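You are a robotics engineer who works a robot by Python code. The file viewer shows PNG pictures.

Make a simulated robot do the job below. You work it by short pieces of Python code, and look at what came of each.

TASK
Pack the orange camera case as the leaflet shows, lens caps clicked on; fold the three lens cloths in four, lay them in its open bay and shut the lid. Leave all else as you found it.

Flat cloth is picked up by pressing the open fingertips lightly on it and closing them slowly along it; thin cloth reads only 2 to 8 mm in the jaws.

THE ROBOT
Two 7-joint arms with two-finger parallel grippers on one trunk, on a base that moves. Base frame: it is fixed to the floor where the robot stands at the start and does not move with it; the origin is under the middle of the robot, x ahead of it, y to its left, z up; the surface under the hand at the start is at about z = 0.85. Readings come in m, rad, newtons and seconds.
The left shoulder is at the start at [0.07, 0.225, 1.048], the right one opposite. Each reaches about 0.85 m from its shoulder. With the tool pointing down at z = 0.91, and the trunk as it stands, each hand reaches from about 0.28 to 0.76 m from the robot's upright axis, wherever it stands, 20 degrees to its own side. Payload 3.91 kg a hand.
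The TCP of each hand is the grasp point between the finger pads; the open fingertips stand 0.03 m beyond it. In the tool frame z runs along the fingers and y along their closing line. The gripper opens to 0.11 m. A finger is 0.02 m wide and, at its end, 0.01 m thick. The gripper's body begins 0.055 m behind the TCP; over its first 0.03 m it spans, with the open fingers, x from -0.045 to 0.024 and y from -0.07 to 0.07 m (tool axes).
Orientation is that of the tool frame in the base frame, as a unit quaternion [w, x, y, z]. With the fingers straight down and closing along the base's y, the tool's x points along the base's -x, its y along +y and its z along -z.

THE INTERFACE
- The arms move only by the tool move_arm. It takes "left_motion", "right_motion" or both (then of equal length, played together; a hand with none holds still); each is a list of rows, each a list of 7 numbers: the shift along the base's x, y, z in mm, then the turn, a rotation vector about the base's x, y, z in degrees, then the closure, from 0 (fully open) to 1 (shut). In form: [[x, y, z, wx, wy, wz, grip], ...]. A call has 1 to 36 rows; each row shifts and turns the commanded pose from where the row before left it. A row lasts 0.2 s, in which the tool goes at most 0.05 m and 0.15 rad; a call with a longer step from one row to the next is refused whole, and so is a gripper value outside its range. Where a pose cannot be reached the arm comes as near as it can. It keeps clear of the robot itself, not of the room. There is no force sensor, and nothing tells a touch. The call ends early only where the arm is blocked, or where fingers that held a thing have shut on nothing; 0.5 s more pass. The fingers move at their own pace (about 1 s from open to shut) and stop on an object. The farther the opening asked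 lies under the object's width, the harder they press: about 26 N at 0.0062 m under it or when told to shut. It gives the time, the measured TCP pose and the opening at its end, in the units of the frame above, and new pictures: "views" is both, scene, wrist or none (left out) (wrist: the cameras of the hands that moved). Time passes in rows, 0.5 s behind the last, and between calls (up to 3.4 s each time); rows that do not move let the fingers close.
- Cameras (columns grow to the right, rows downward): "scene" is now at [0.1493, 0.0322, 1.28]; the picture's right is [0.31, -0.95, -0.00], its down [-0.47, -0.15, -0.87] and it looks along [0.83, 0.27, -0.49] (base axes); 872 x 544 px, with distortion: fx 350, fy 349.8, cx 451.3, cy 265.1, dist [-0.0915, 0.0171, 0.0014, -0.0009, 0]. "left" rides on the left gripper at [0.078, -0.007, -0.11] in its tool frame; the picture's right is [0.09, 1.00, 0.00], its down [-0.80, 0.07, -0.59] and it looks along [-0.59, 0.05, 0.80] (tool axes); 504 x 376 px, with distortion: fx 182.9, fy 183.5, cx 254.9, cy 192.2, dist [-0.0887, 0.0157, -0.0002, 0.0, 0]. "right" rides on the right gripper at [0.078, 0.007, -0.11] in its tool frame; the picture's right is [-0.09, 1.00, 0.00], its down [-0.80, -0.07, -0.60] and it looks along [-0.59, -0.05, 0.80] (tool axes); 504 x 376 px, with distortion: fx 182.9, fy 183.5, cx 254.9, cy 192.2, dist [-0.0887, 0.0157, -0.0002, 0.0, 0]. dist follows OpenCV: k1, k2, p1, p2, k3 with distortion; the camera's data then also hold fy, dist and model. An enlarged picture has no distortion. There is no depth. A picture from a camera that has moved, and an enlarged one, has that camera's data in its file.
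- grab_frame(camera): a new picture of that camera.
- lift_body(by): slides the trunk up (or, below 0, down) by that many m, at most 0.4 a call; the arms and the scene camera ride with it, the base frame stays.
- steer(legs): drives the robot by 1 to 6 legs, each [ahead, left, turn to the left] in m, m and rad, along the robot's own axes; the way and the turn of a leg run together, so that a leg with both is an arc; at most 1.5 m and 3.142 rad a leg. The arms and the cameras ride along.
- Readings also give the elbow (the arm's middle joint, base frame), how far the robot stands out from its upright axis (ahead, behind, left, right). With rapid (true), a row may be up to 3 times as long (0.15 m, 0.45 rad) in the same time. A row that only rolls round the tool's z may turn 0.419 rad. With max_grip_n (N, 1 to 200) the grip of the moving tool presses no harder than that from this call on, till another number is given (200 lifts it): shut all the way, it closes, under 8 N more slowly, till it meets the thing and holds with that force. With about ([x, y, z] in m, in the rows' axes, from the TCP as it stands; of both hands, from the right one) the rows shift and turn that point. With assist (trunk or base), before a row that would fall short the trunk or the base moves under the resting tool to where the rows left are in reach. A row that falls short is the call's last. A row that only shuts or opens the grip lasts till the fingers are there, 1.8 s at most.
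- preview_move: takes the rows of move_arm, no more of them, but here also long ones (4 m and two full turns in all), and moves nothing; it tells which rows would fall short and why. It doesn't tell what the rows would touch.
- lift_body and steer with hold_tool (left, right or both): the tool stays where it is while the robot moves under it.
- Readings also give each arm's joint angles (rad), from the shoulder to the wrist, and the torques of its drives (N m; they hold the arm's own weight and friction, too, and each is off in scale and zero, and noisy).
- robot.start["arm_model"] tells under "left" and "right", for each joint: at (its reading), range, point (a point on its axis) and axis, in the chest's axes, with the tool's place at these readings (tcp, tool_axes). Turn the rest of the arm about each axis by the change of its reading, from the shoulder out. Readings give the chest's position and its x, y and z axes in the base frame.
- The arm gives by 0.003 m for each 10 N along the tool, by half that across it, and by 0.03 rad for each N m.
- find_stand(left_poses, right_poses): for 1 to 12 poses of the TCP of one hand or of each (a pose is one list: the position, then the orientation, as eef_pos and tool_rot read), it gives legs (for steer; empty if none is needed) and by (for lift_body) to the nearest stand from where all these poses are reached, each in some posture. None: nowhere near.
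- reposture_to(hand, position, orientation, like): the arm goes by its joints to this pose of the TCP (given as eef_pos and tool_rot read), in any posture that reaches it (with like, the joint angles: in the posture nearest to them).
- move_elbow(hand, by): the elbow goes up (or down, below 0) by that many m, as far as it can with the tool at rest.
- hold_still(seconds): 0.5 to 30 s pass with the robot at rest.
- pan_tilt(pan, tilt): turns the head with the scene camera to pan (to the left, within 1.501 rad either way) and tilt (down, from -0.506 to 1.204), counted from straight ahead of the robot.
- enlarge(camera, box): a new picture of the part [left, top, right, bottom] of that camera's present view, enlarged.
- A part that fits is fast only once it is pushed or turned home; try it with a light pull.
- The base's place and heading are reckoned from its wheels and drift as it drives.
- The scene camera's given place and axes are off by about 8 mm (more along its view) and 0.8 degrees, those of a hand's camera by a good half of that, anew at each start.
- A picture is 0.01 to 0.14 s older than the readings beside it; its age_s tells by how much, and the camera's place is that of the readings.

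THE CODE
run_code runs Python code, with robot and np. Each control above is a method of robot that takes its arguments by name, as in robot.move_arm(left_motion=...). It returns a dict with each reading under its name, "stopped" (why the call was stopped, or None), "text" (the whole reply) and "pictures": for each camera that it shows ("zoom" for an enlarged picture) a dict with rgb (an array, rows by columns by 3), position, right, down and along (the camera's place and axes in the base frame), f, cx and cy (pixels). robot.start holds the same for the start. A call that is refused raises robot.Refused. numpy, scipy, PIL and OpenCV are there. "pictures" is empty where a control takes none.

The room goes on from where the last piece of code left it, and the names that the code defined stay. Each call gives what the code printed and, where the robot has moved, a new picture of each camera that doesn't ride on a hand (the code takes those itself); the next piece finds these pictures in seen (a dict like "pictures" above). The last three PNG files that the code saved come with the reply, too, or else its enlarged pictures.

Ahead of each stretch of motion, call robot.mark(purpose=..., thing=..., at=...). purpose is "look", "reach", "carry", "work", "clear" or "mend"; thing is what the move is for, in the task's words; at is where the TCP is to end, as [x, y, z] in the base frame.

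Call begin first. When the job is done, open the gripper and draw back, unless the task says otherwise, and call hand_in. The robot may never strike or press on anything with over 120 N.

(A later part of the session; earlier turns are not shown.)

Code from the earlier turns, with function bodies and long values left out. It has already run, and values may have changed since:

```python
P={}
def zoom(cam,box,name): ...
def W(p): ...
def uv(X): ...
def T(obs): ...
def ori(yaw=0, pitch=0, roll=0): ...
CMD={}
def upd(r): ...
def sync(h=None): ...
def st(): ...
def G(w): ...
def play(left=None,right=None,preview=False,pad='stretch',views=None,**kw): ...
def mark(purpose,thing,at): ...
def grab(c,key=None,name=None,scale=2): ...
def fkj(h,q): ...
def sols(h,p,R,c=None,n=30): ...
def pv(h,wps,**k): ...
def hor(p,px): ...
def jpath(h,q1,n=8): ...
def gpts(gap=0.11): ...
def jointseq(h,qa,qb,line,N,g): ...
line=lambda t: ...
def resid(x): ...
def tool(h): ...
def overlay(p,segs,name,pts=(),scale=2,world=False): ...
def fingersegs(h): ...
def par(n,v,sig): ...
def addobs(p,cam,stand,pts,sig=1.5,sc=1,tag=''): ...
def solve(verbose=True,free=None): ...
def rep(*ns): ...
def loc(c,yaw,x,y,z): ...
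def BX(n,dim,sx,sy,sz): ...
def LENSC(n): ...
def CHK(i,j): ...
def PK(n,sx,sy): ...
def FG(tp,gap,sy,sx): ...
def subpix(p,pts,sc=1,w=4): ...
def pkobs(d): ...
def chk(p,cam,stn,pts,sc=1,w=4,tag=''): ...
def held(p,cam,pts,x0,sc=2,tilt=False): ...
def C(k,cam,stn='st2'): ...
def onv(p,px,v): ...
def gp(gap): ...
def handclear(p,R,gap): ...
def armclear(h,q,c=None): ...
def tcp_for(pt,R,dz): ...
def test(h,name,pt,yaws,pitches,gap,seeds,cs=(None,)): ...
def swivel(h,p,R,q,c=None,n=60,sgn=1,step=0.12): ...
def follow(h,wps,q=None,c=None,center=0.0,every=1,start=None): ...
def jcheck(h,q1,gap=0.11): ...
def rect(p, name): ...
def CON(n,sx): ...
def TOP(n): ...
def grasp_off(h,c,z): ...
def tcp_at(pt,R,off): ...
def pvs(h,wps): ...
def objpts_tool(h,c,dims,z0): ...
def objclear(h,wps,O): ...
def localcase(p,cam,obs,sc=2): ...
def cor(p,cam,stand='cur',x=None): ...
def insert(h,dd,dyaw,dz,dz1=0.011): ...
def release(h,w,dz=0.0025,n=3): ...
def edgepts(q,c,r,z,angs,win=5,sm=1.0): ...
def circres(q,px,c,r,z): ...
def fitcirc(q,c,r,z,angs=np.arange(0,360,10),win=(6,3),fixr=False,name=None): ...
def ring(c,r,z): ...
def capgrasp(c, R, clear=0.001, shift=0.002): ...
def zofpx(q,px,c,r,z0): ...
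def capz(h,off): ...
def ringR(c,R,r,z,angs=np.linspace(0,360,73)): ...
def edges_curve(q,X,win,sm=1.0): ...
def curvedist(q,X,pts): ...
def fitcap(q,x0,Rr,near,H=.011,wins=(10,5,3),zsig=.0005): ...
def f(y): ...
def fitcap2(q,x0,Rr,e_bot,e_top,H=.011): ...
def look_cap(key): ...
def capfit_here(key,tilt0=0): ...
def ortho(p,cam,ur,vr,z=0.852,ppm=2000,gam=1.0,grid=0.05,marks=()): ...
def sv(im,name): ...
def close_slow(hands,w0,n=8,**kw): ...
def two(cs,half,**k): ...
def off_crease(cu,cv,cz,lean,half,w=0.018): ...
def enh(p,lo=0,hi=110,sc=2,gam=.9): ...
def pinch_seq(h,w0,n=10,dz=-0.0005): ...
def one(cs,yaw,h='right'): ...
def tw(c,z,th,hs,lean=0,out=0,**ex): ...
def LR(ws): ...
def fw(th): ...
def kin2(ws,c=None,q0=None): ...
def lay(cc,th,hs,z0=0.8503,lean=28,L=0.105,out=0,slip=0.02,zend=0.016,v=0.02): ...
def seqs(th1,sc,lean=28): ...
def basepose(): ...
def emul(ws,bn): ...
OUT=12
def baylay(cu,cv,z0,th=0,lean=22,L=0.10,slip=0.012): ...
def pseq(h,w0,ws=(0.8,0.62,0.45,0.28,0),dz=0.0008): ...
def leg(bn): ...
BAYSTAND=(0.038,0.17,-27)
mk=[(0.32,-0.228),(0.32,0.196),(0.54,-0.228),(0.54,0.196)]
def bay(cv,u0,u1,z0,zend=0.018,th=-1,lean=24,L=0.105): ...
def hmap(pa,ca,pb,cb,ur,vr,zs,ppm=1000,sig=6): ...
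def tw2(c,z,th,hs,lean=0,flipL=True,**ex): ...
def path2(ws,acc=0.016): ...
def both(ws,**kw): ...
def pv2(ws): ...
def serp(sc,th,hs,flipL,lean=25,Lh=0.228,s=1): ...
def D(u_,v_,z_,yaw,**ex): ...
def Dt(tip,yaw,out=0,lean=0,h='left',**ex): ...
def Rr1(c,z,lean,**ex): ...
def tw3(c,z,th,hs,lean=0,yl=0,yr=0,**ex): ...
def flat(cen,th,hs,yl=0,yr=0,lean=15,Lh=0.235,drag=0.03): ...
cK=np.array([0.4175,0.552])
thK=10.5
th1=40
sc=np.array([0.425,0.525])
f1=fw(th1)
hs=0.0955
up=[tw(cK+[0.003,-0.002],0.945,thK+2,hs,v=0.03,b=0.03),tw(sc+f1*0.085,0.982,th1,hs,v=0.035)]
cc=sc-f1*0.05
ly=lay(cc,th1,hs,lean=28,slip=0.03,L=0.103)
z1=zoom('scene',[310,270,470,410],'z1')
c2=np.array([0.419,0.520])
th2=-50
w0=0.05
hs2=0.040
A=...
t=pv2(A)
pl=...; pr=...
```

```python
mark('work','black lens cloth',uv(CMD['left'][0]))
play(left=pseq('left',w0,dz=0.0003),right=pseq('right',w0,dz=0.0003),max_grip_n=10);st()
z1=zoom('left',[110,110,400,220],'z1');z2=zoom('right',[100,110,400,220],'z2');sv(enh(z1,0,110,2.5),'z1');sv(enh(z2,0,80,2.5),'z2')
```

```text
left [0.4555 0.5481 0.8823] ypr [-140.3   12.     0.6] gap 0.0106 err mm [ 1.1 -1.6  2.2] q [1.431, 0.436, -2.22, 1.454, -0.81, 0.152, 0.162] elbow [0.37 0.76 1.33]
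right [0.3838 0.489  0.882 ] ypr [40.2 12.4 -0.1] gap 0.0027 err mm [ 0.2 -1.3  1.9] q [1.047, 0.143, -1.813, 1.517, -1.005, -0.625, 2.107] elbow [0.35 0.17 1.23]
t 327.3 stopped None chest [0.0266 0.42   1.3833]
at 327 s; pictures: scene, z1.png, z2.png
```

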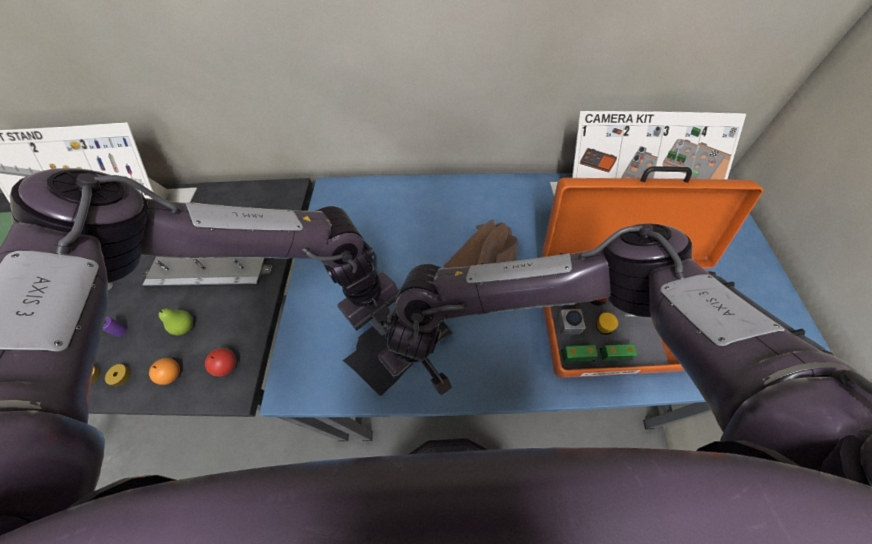

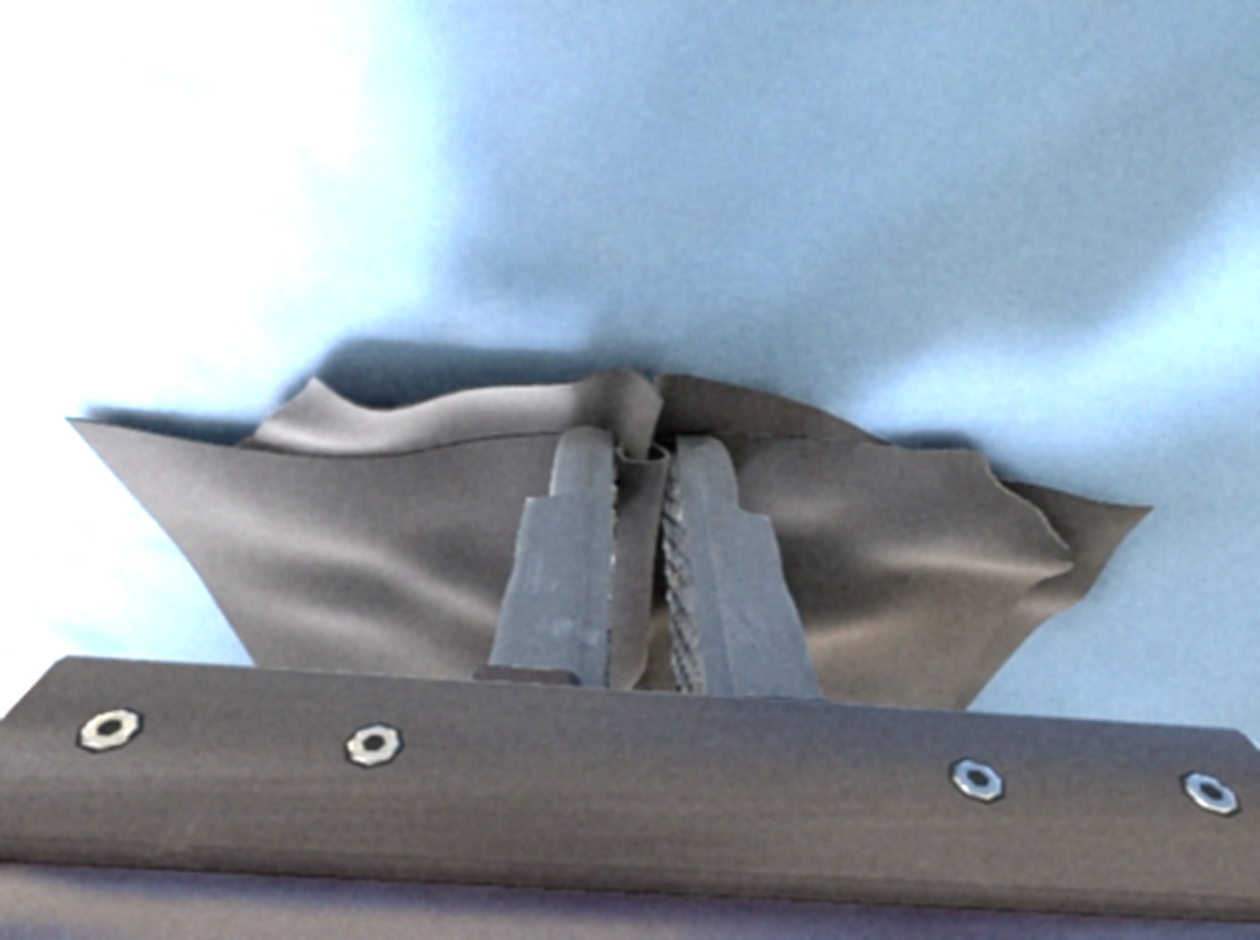

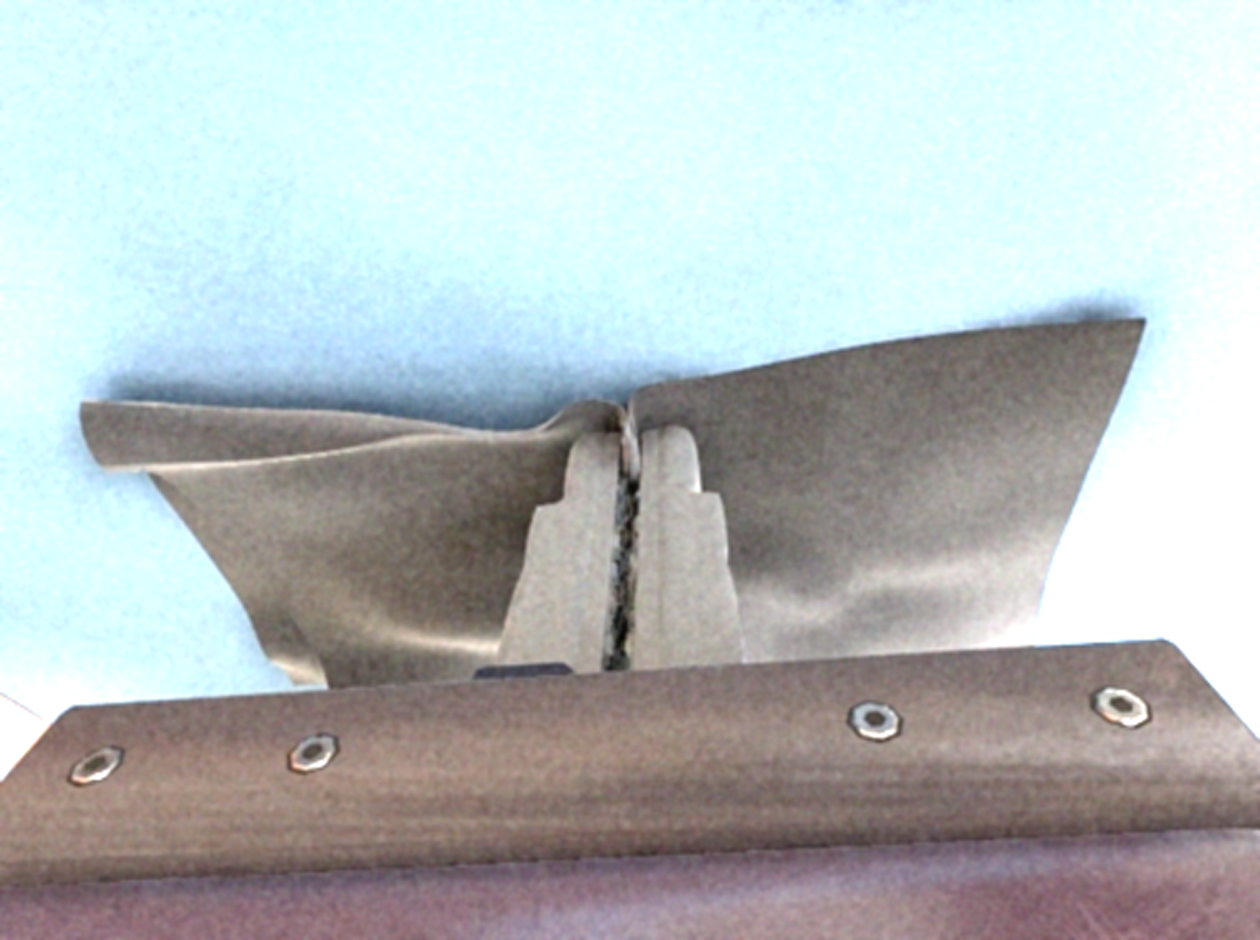

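```python
play(left=[(CMD['left'][0]+[0,0,0.0012],CMD['left'][1],1.0)]*2,max_grip_n=20);st()
z1=zoom('left',[200,110,320,200],'z1');sv(enh(z1,0,110,2),'z1')
```

```text
left [0.4557 0.5477 0.8823] ypr [-140.3   11.8    0.2] gap 0.0099 err mm [ 1.3 -2.   1. ] q [1.431, 0.431, -2.22, 1.454, -0.815, 0.15, 0.166] elbow [0.37 0.76 1.33]
right [0.3839 0.4888 0.882 ] ypr [40.1 12.1  0.3] gap 0.0027 err mm [ 0.4 -1.4  1.9] q [1.047, 0.147, -1.81, 1.515, -1.004, -0.616, 2.103] elbow [0.35 0.17 1.23]
t 328.1 stopped None chest [0.0269 0.42   1.3833]
at 328 s; pictures: scene, z1.png
```

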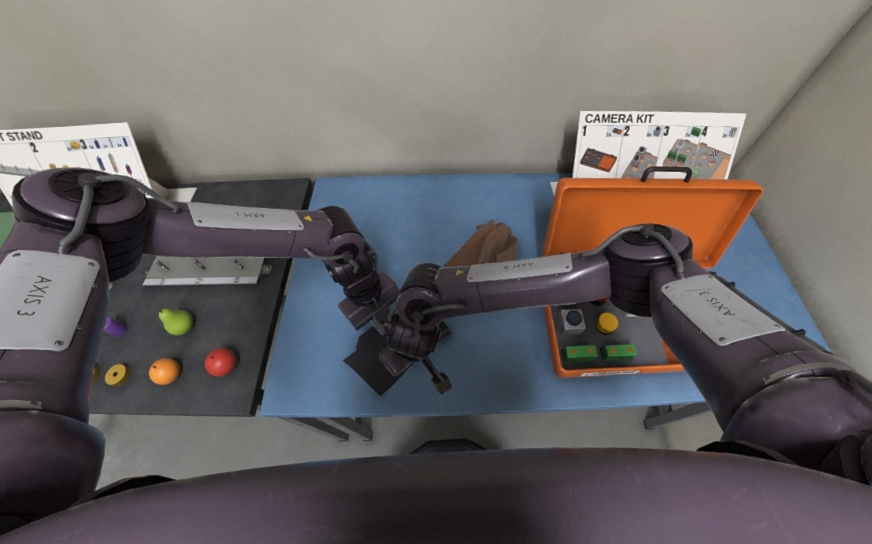

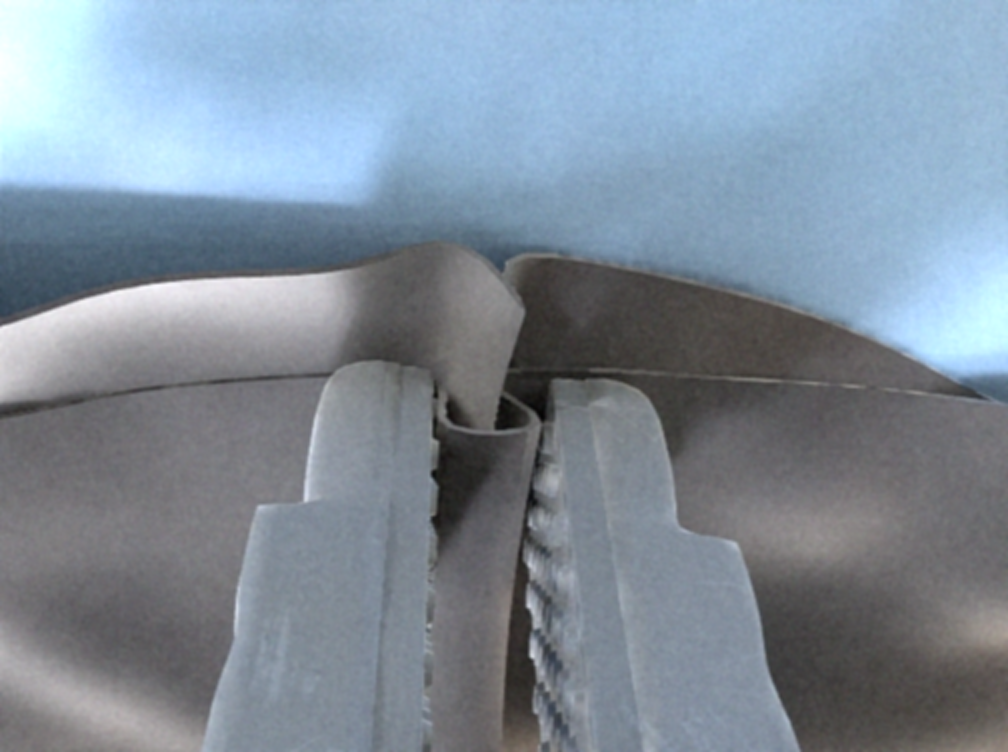

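```python
mark('mend','black lens cloth',uv(CMD['left'][0]))
p0,R0_,_=CMD['left'];ff=W([*fw(th2),0])
play(left=[(p0+[0,0,0.002],R0_,G(0.019)),(p0+[0,0,0.002],R0_,G(0.019)),(p0+ff*0.005+[0,0,0.002],R0_,G(0.019)),(p0+ff*0.006+[0,0,0.001],R0_,G(0.019)),(p0+ff*0.006+[0,0,0.001],R0_,1.0),(p0+ff*0.006+[0,0,0.001],R0_,1.0)],max_grip_n=200);st()
z1=zoom('left',[200,110,320,200],'z1');sv(enh(z1,0,110,2),'z1')
```

```text
left [0.4591 0.5437 0.8826] ypr [-140.3   11.9    0.2] gap 0.0084 err mm [ 0.9 -1.4  0.3] q [1.428, 0.419, -2.215, 1.436, -0.82, 0.159, 0.166] elbow [0.37 0.75 1.33]
right [0.3839 0.4888 0.882 ] ypr [40.1 12.1  0.3] gap 0.0027 err mm [ 0.4 -1.4  1.9] q [1.047, 0.147, -1.81, 1.517, -1.005, -0.616, 2.103] elbow [0.35 0.17 1.23]
t 330.6 stopped None chest [0.0272 0.4201 1.3833]
at 331 s; pictures: scene, z1.png
```

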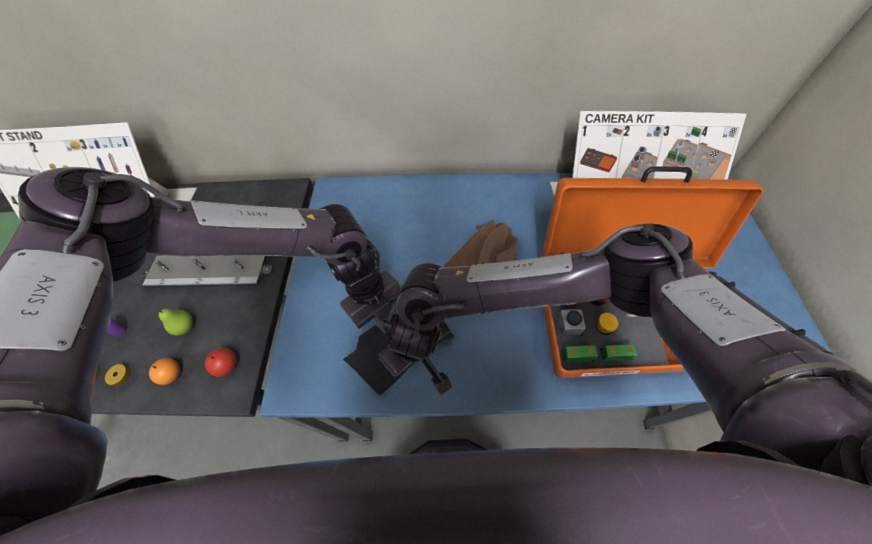

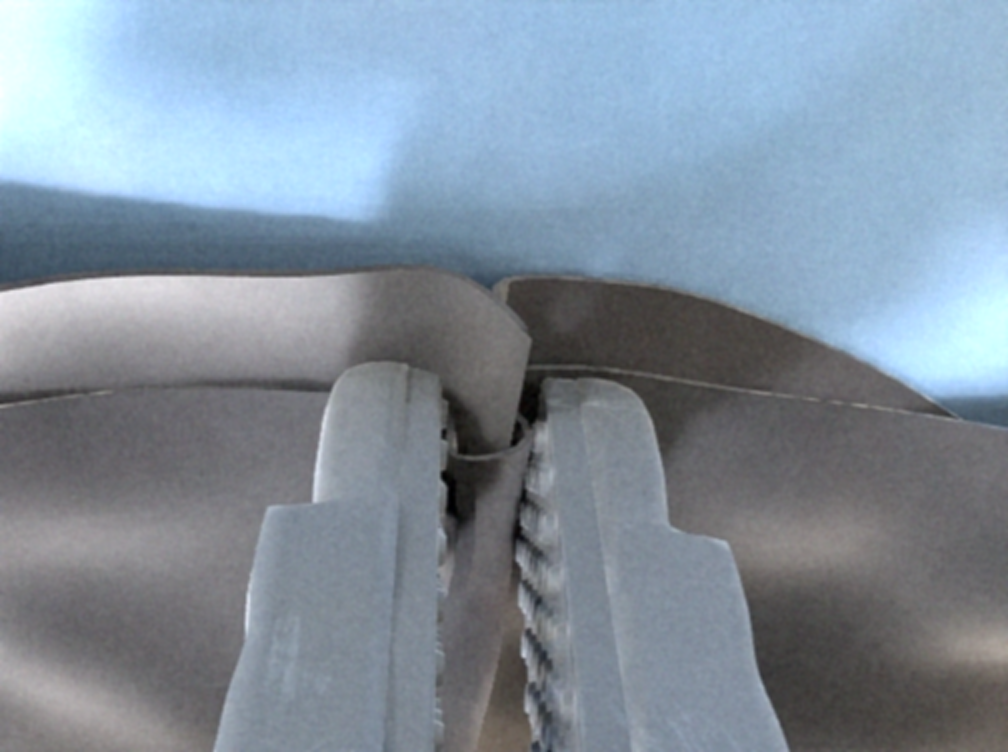

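```python
mark('work','black lens cloth',tw(c2,0.895,th2,hs2,0,OUT)[0]['p'])
both([tw(c2+fw(th2)*0.002,0.895,th2,hs2,0,OUT,v=0.015)]);st()
z1=zoom('left',[150,80,370,220],'z1');sv(enh(z1,0,110,2.5),'z1')
```

```text
left [0.457  0.5467 0.9247] ypr [-140.3   12.     0.3] gap 0.008 err mm [ 1.3 -1.5  0.4] q [1.517, 0.489, -2.18, 1.566, -0.888, 0.155, 0.197] elbow [0.36 0.77 1.36]
right [0.3855 0.4858 0.9233] ypr [40.1 11.9  0.3] gap 0.0027 err mm [ 0.6 -3.  -1. ] q [1.091, 0.175, -1.735, 1.62, -1.147, -0.614, 2.201] elbow [0.36 0.16 1.24]
t 331.8 stopped None chest [0.0283 0.4203 1.3833]
at 332 s; pictures: scene, z1.png
```

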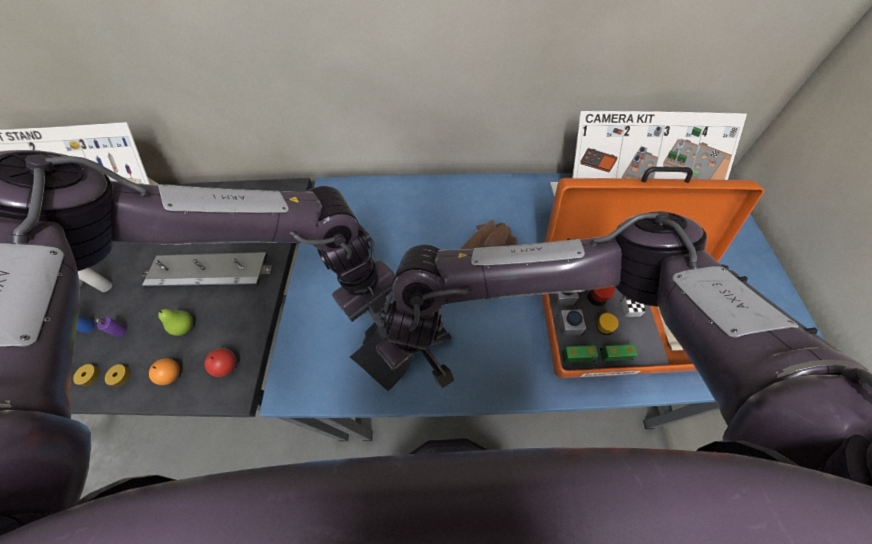

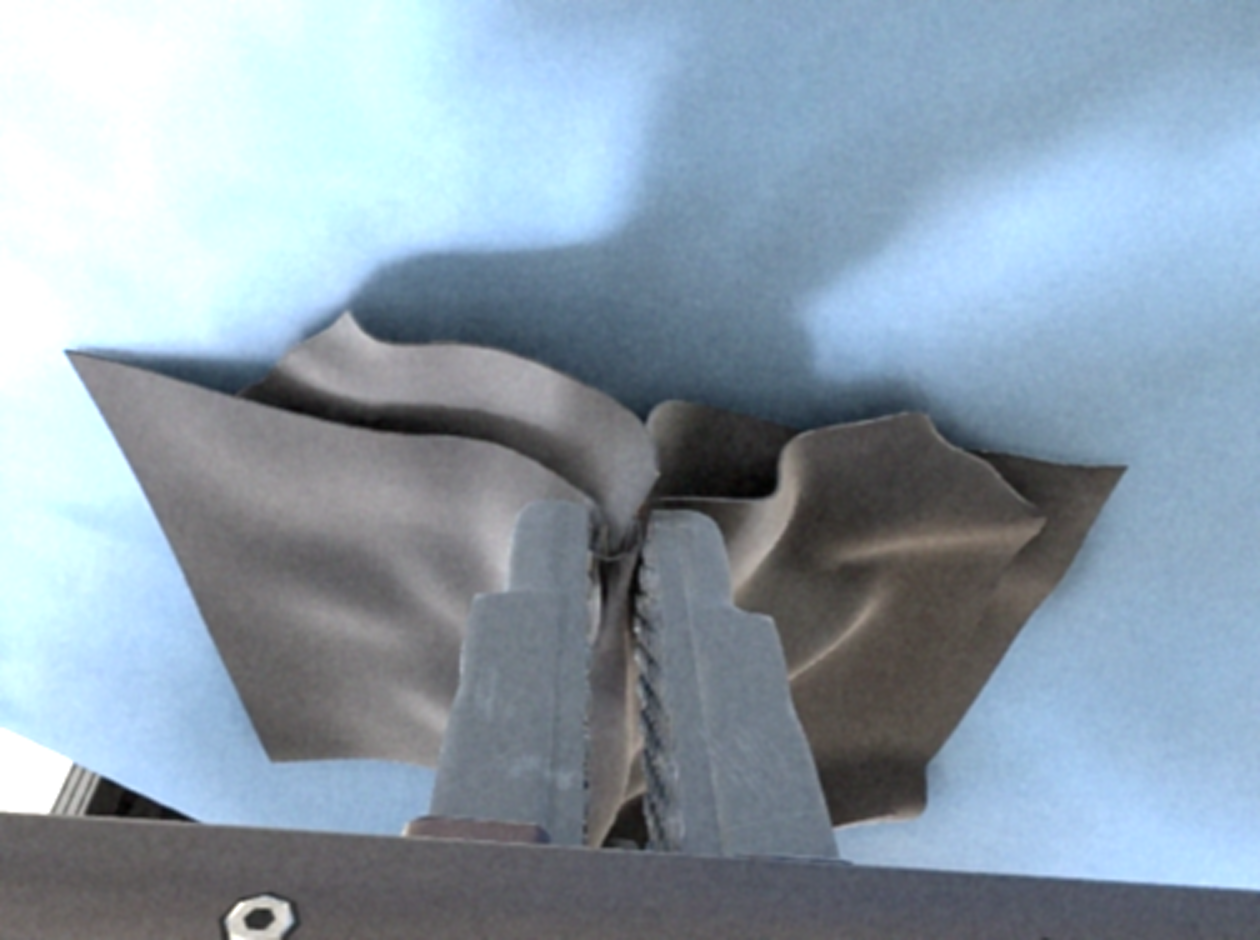

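```python
up=[tw(c2,0.975,th2+4,hs2+0.0005,0,OUT,v=0.02,b=0.05),tw((0.415,0.445),1.065,5,hs2+0.001,0,OUT,v=0.03)]
t=pv2(up);print(t)
if 'every' in t:
    mark('carry','black lens cloth',up[-1][0]['p']);both(up);st()
    z1=zoom('left',[190,80,330,190],'z1');z2=zoom('right',[180,80,320,190],'z2');z3=zoom('scene',[370,270,490,370],'z3')
    sv(enh(z1,0,110,2),'z1');sv(enh(z2,0,80,2),'z2');sv(enh(z3,0,120,1.2),'z3')
```

```text
every row is in reach
left [0.4117 0.4897 1.0937] ypr [-85.2  12.1   0.2] gap 0.003 err mm [ 0.8 -2.4 -0.6] q [1.728, 0.665, -1.862, 2.101, -1.131, 0.017, 1.503] elbow [0.34 0.82 1.42]
right [0.4201 0.3941 1.0923] ypr [94.9 12.2  0.2] gap 0.0027 err mm [ 0.9 -3.9 -2. ] q [1.613, 0.529, -1.731, 1.969, -1.222, 0.024, 1.354] elbow [0.36 0.06 1.39]
t 335.6 stopped None chest [0.0281 0.4193 1.3859]
at 336 s; pictures: scene, z1.png, z2.png, z3.png
```

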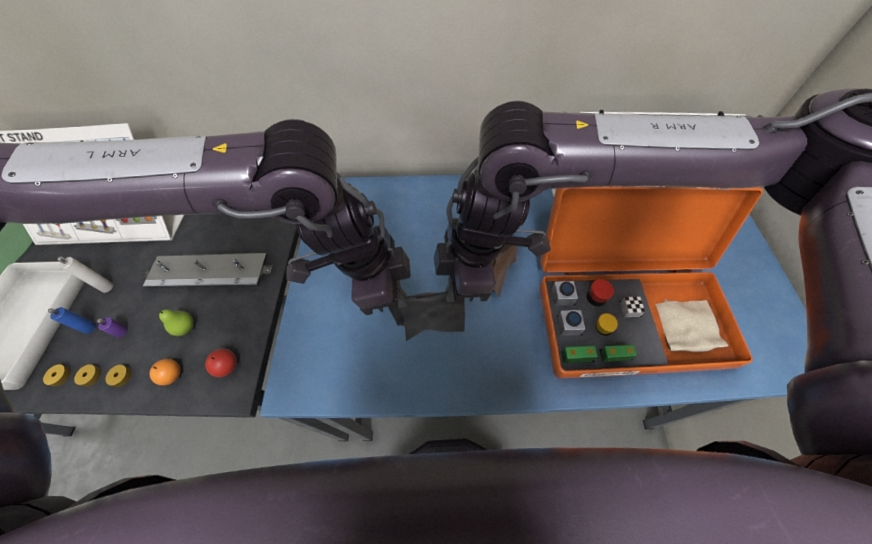

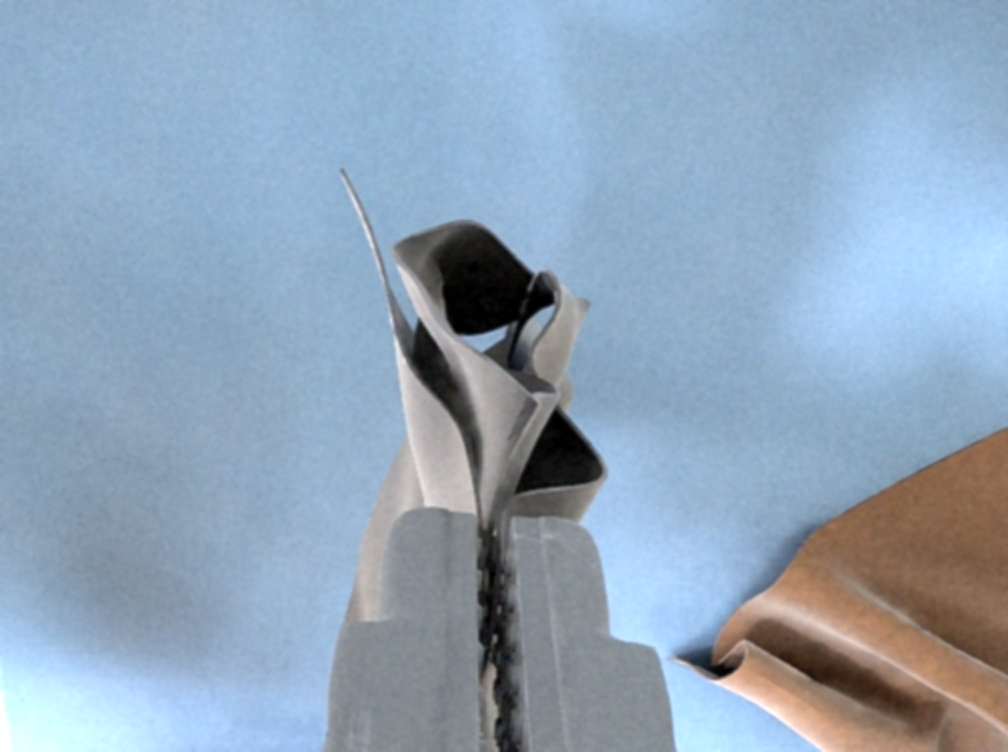

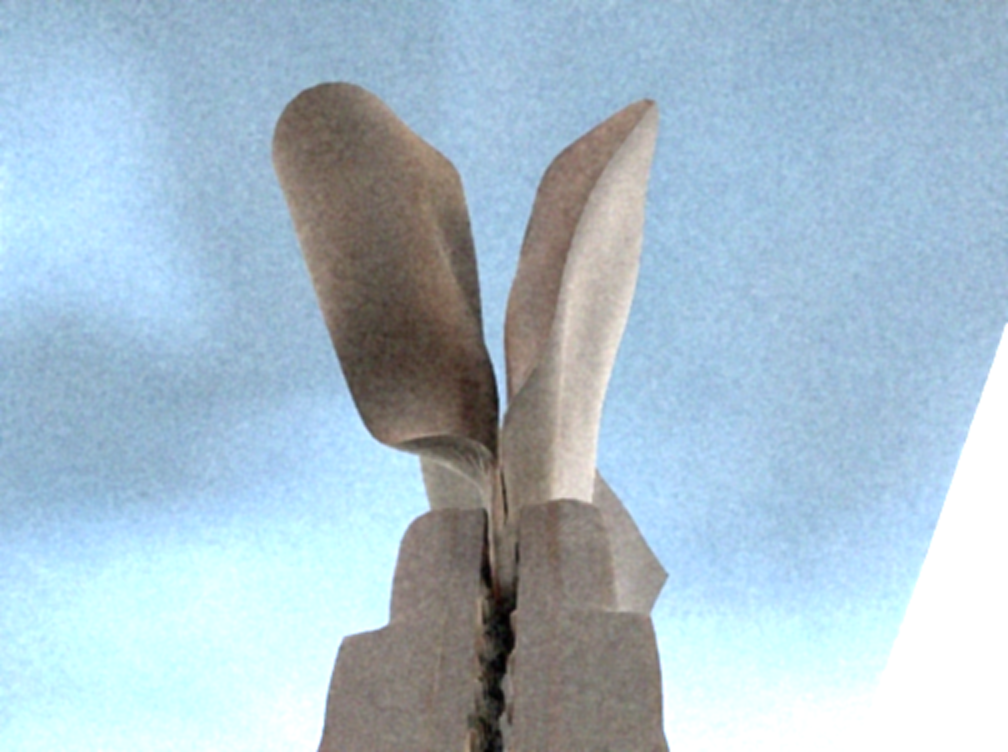

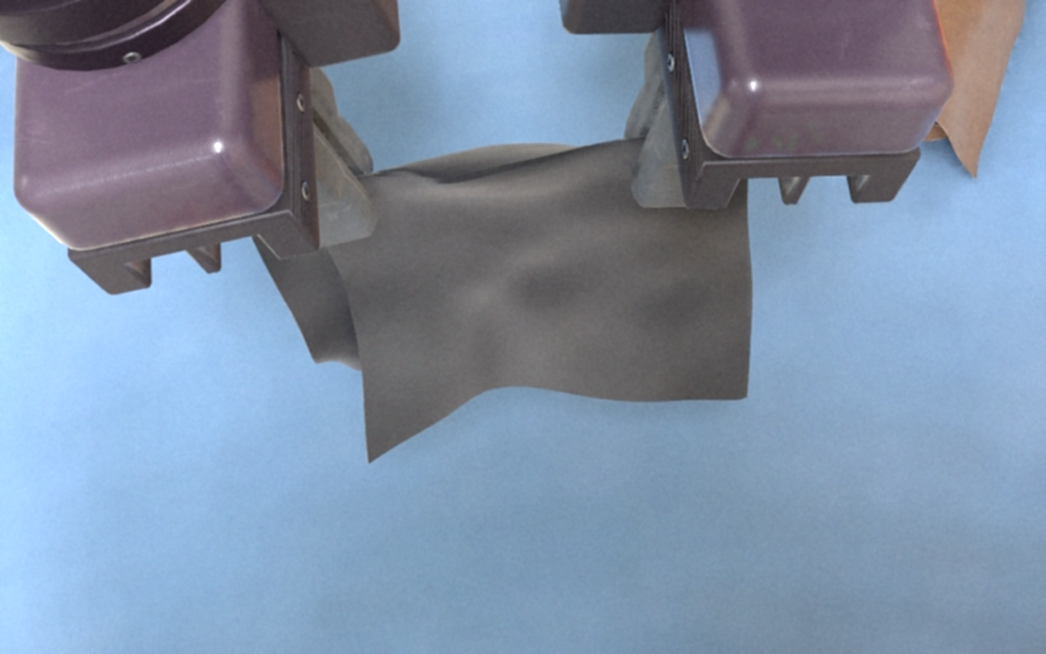

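```python
mark('carry','black lens cloth',(0.41,0.06,1.095))
r=robot.steer(legs=[leg(BAYSTAND)]);upd(r);sync();print(r['stopped'],basepose());st()
p=grab('scene','d1');pr=grab('right','d1r')
sv(np.hstack([ortho(p,'scene',(0.27,0.60),(-0.28,0.24),z=0.90,ppm=1800,gam=.8,marks=mk)]),'z1')
```

```text
None [  0.0394   0.1723 -27.1517]
left [0.4198 0.057  1.0939] ypr [-112.5   12.     0.1] gap 0.0027 err mm [0. 0. 0.] q [1.728, 0.665, -1.861, 2.103, -1.131, 0.017, 1.503] elbow [0.5  0.38 1.42]
right [ 0.3832 -0.0317  1.0925] ypr [67.6 12.1  0.3] gap 0.0027 err mm [0. 0. 0.] q [1.613, 0.527, -1.73, 1.969, -1.223, 0.026, 1.356] elbow [ 0.18 -0.3   1.39]
t 338.7 stopped None chest [0.0467 0.1702 1.3859]
at 339 s; pictures: scene, z1.png
```

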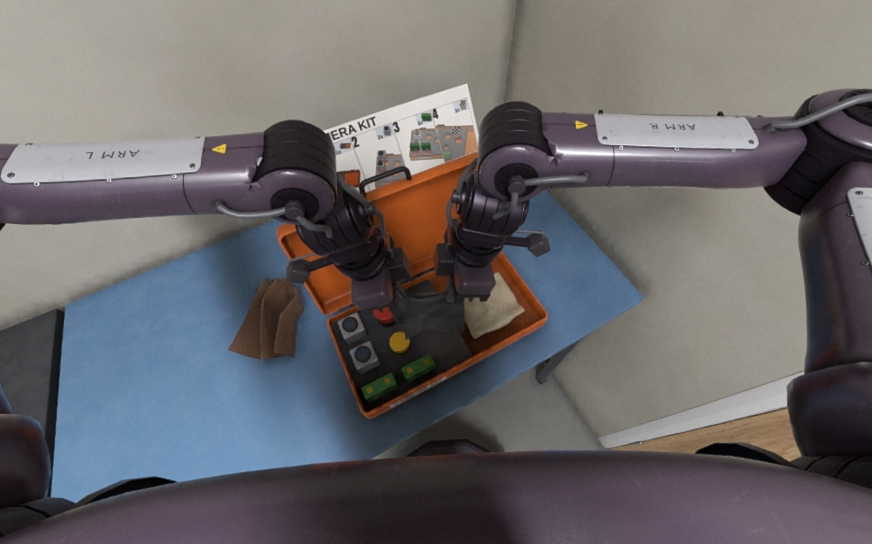

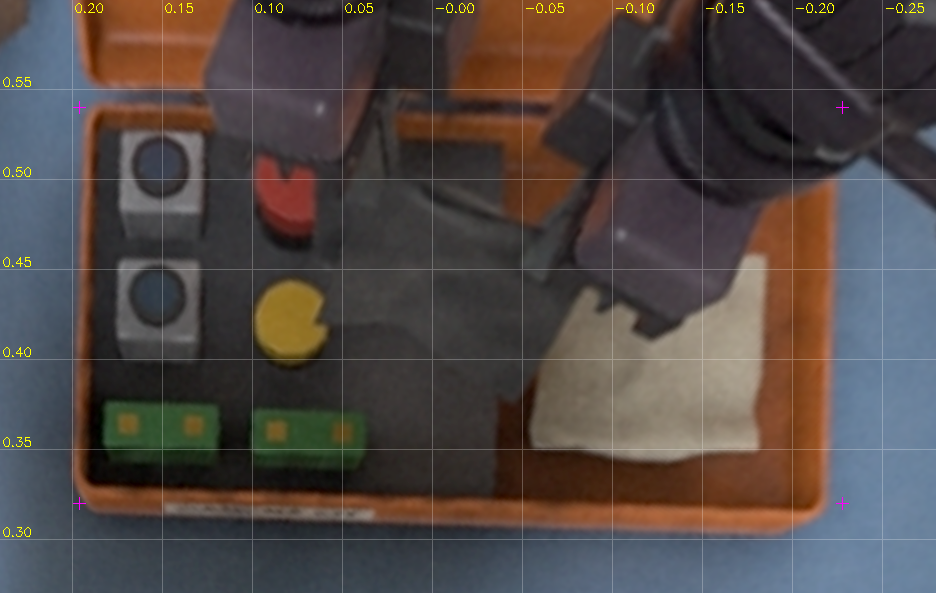

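```python
hs2=0.041
def bay2(cv,u0,u1,z0,zend=0.02,th=-1,lean=24,L=0.10):
    return [tw((u0-0.008,cv+0.005),z0+L+0.06,th,hs2,9,OUT,v=0.035,b=0.03),tw((u0,cv),z0+L+0.006,th,hs2,12,OUT,v=0.022,b=0.012),tw((u0-0.028,cv),z0+L-0.01,th,hs2,16,OUT,v=0.018),tw((u0-0.07,cv),z0+0.057,th,hs2,21,OUT,v=0.018),tw((u1+0.01,cv),z0+zend+0.006,th,hs2,lean,OUT,v=0.018),tw((u1,cv),z0+zend,th,hs2,lean,OUT,v=0.018)]
bl=bay2(-0.130,0.498,0.386,0.872)
for w in bl: print([handclear(d['p']+[0.004,-0.002,0],d['R'],0.012).round(3) for d in w])
t=pv2(bl);print(t[:200])
if 'every' in t:
    mark('carry','black lens cloth',bl[-1][0]['p']);both(bl);st()
    z1=zoom('left',[170,80,370,230],'z1');z2=zoom('right',[140,80,340,230],'z2');sv(enh(z1,0,130,2),'z1');sv(enh(z2,0,110,2),'z2')
```

```text
[array([0.049, 0.241, 0.136, 0.387]), array([0.052, 0.242, 0.136, 0.203])]
[array([0.053, 0.205, 0.083, 0.382]), array([0.036, 0.206, 0.083, 0.198])]
[array([0.079, 0.221, 0.082, 0.382]), array([0.066, 0.222, 0.072, 0.198])]
[array([0.1  , 0.246, 0.079, 0.382]), array([0.102, 0.248, 0.05 , 0.198])]
[array([0.128, 0.269, 0.044, 0.382]), array([0.13 , 0.271, 0.042, 0.199])]
[array([0.138, 0.278, 0.036, 0.382]), array([0.14 , 0.28 , 0.034, 0.199])]
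every row is in reach
left [ 0.3746 -0.0825  0.9193] ypr [-95.9  10.7  24.4] gap 0.0023 err mm [-0.3  0.   0.5] q [1.354, -0.117, -2.089, 1.501, -1.082, -0.649, 2.046] elbow [0.44 0.17 1.3 ]
right [ 0.3732 -0.1764  0.9189] ypr [ 93.9  11.  -24.4] gap 0.0027 err mm [-0.   0.6  0.1] q [1.306, 0.935, -2.019, 1.81, -0.478, -0.216, 0.192] elbow [ 0.06 -0.35  1.32]
t 343.3 stopped None chest [0.0455 0.1694 1.3773]
at 343 s; pictures: scene, z1.png, z2.png
```

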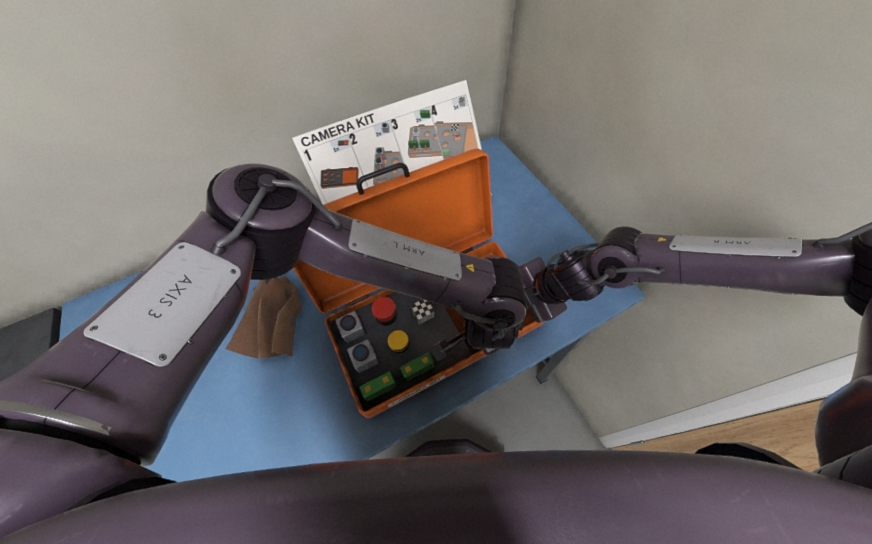

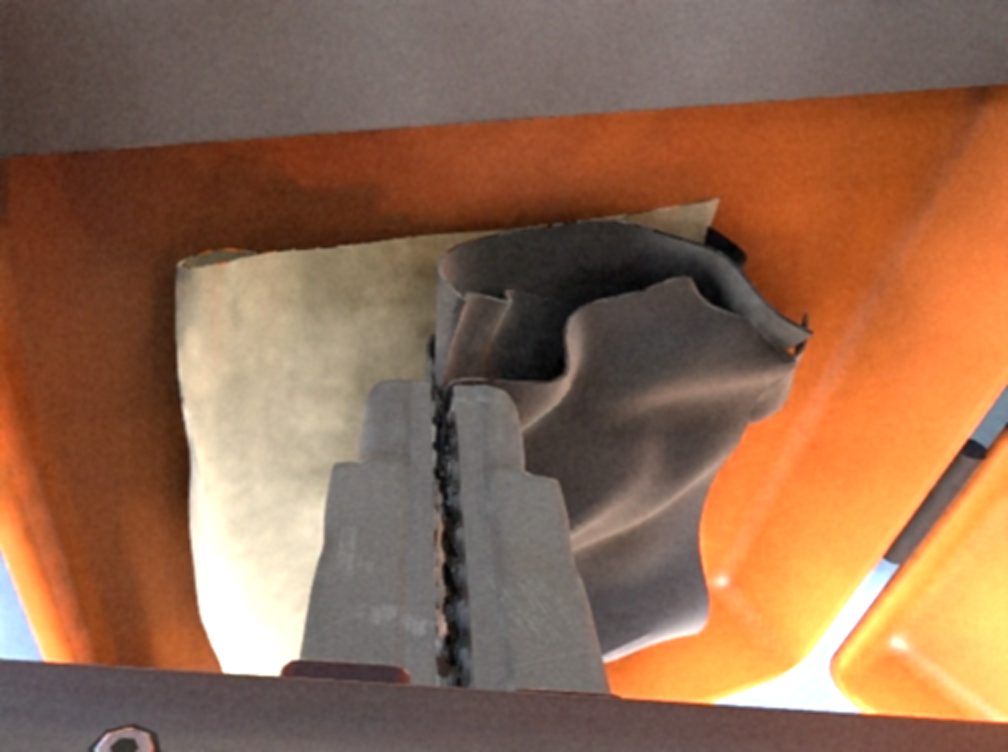

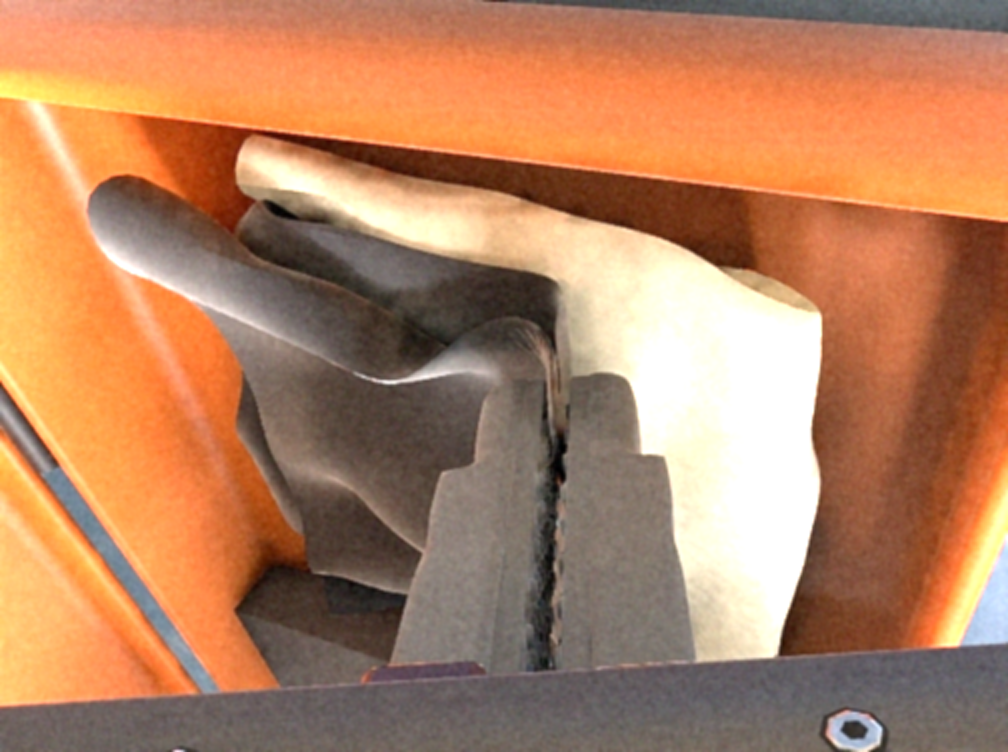

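```python
both([tw((0.372,-0.130),0.886,-1,hs2,25,OUT,v=0.012)])
mark('clear','black lens cloth',(0.40,0.07,1.03))
play(left=[(CMD['left'][0],CMD['left'][1],G(0.016))],right=[(CMD['right'][0],CMD['right'][1],G(0.016))])
w1=tw((0.357,-0.130),0.922,-1,hs2,19,OUT,v=0.018,b=0.012)
both([w1,[dict(p=[0.372,-0.055,1.0],R=ori(-100,6),b=0.04),dict(p=[0.36,-0.18,0.995],R=ori(85,8),b=0.04)],[dict(p=[0.40,0.07,1.03],R=ori(-110),g=G(0.04)),dict(p=[0.33,-0.19,1.03],R=ori(70,4),g=G(0.04))]]);st()
za=zoom('scene',[440,255,540,345],'z1');zb=zoom('right',[150,105,290,210],'z2');zc=zoom('left',[235,170,325,235],'z3')
sv(enh(za,0,150,1.5),'z1');sv(enh(zb,0,90,2),'z2');sv(enh(zc,0,170,2),'z3')
```

```text
left [0.4004 0.0713 1.0307] ypr [-110.     0.3    0. ] gap 0.0407 err mm [0.4 1.3 0.7] q [1.641, 0.466, -1.932, 2.028, -1.241, -0.091, 1.66] elbow [0.51 0.32 1.39]
right [ 0.331  -0.1884  1.0306] ypr [70.1  4.1 -0. ] gap 0.0407 err mm [1.  1.6 0.6] q [1.621, 0.873, -1.913, 1.951, -1.216, -0.042, 0.932] elbow [ 0.09 -0.35  1.38]
t 348.5 stopped None chest [0.0466 0.1708 1.3767]
at 349 s; pictures: scene, z1.png, z2.png, z3.png
```

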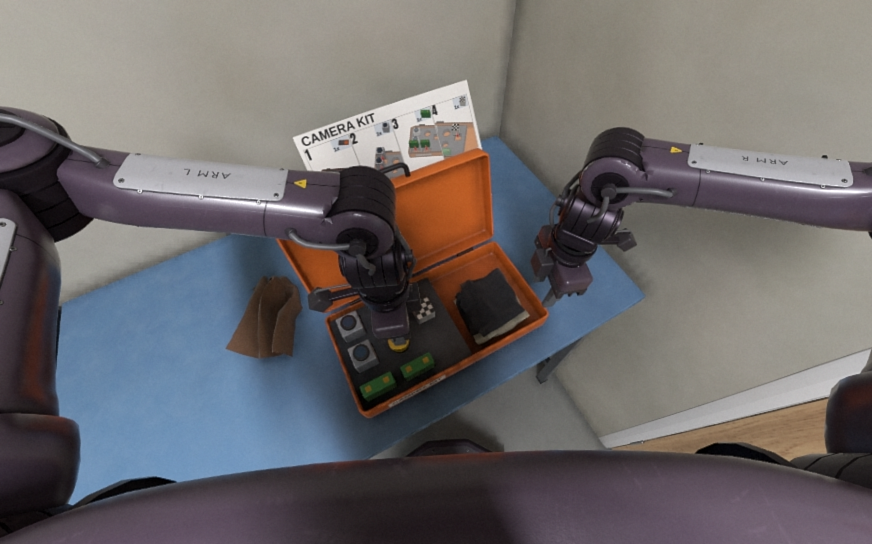

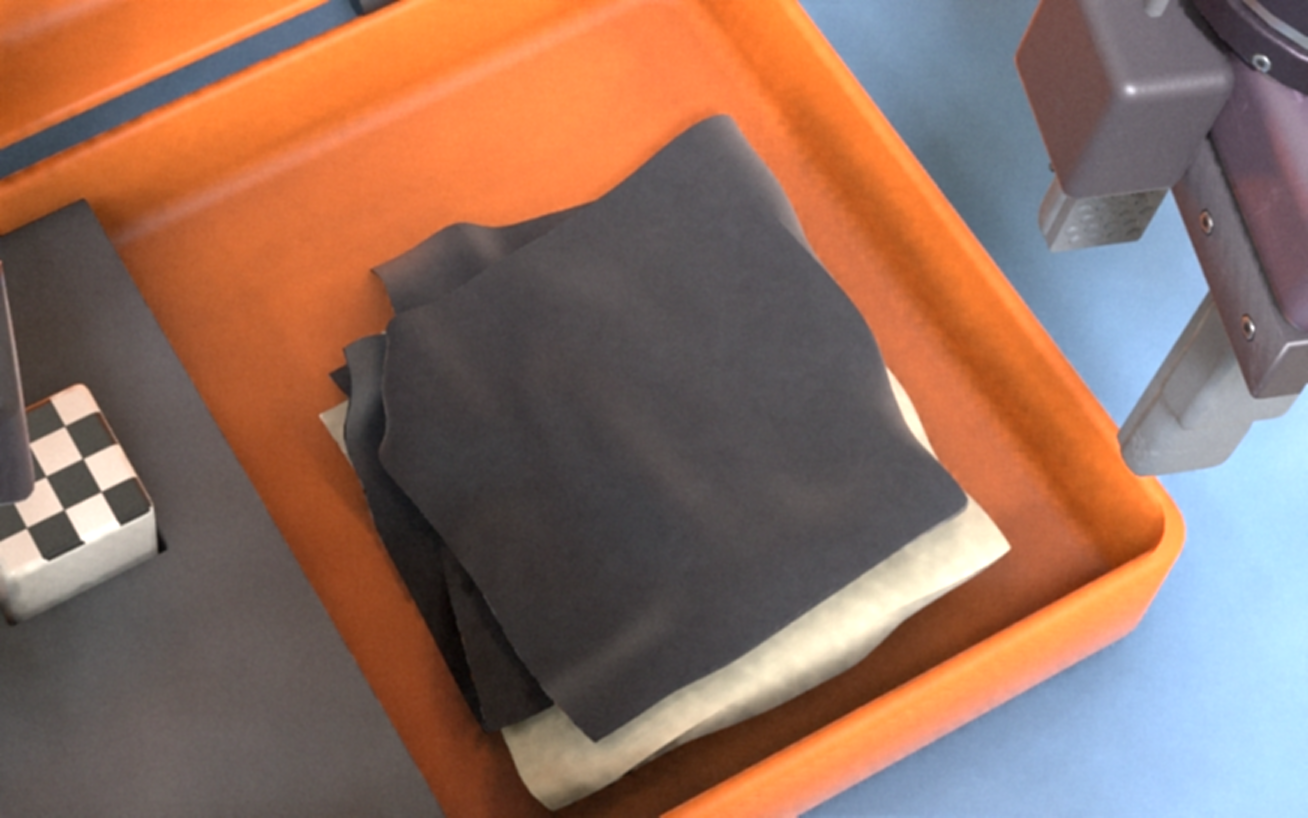

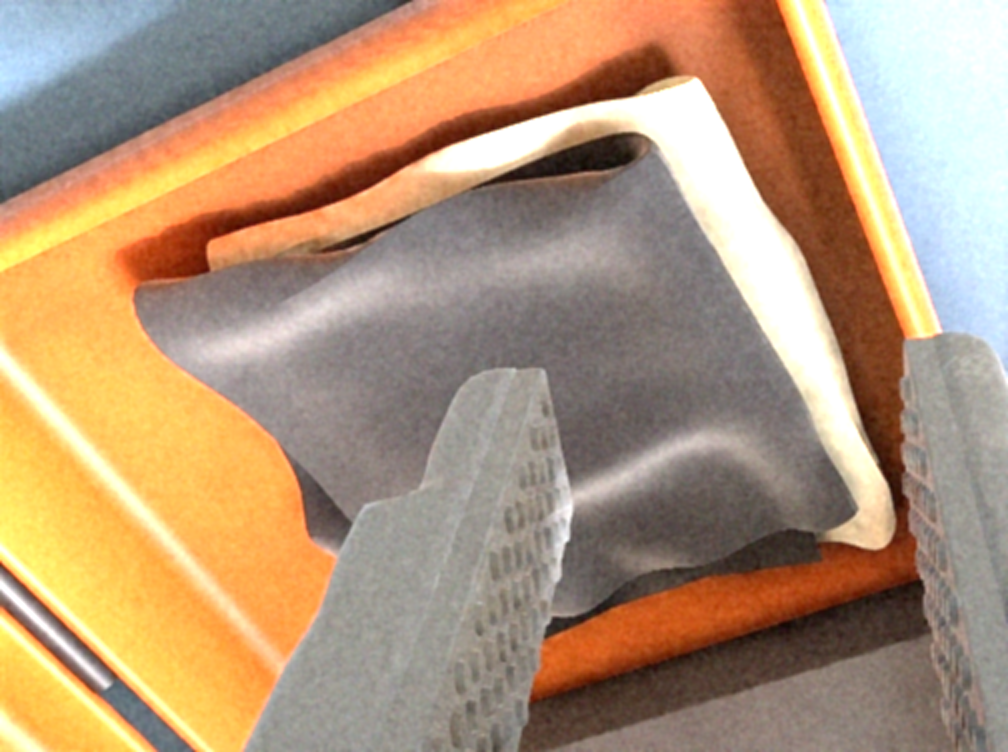

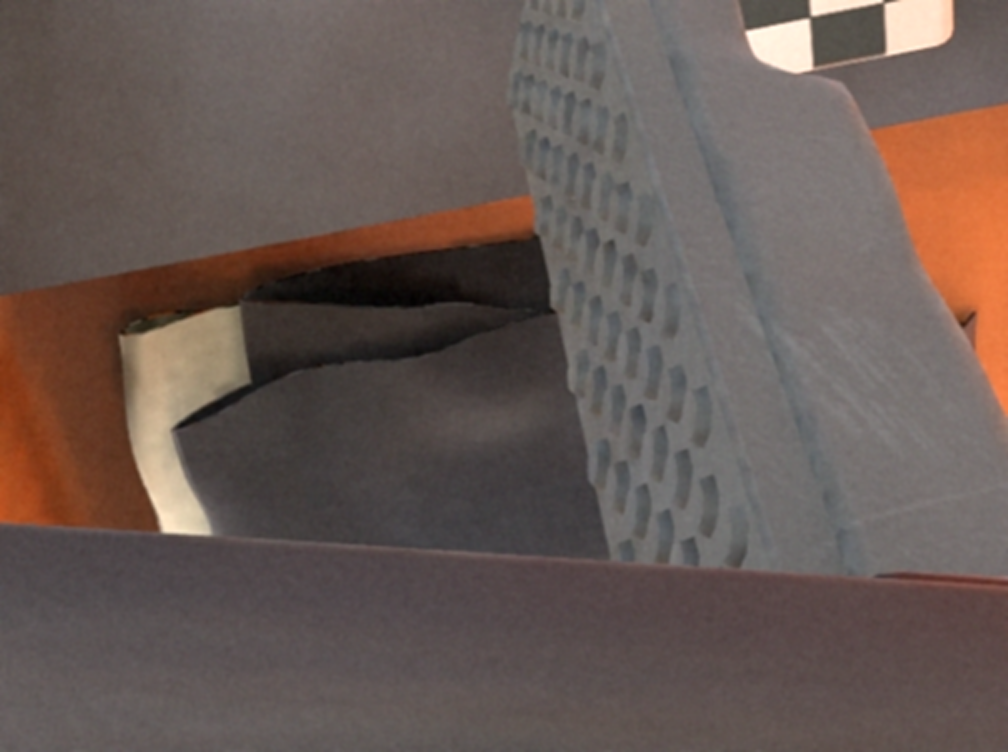

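```python
qa=cor(za,'scene');qb=cor(zb,'right');qc=cor(zc,'left')
print(T([(qa,(967/1.5,503/1.5)),(qb,(655/2,148/2))]),T([(qa,(596/1.5,741/1.5)),(qb,(858/2,512/2)),(qc,(174/2,429/2))]),T([(qa,(722/1.5,115/1.5)),(qb,(135/2,295/2))]))
z1=zoom('scene',[255,330,305,370],'z1');sv(enh(z1,0,130,1.4),'z1');P['br_bay']=z1
a=enh(P['c1r'],0,120,5)[50*5:170*5,60*5:160*5];b=enh(P['k1r'],0,100,5)[20*5:140*5,100*5:200*5];c=enh(P['b1l'],0,150,5)[0:600,0:10]
sv(np.hstack([a,b]),'z2')
```

```text
(array([ 0.3512, -0.1853,  0.8829]), [0.0004, 0.0004]) (array([ 0.3489, -0.0811,  0.8741]), [0.0015, 0.0008, 0.001]) (array([ 0.4742, -0.2011,  0.8715]), [0.0002, 0.0002])
at 349 s; pictures: z1.png, z2.png
```

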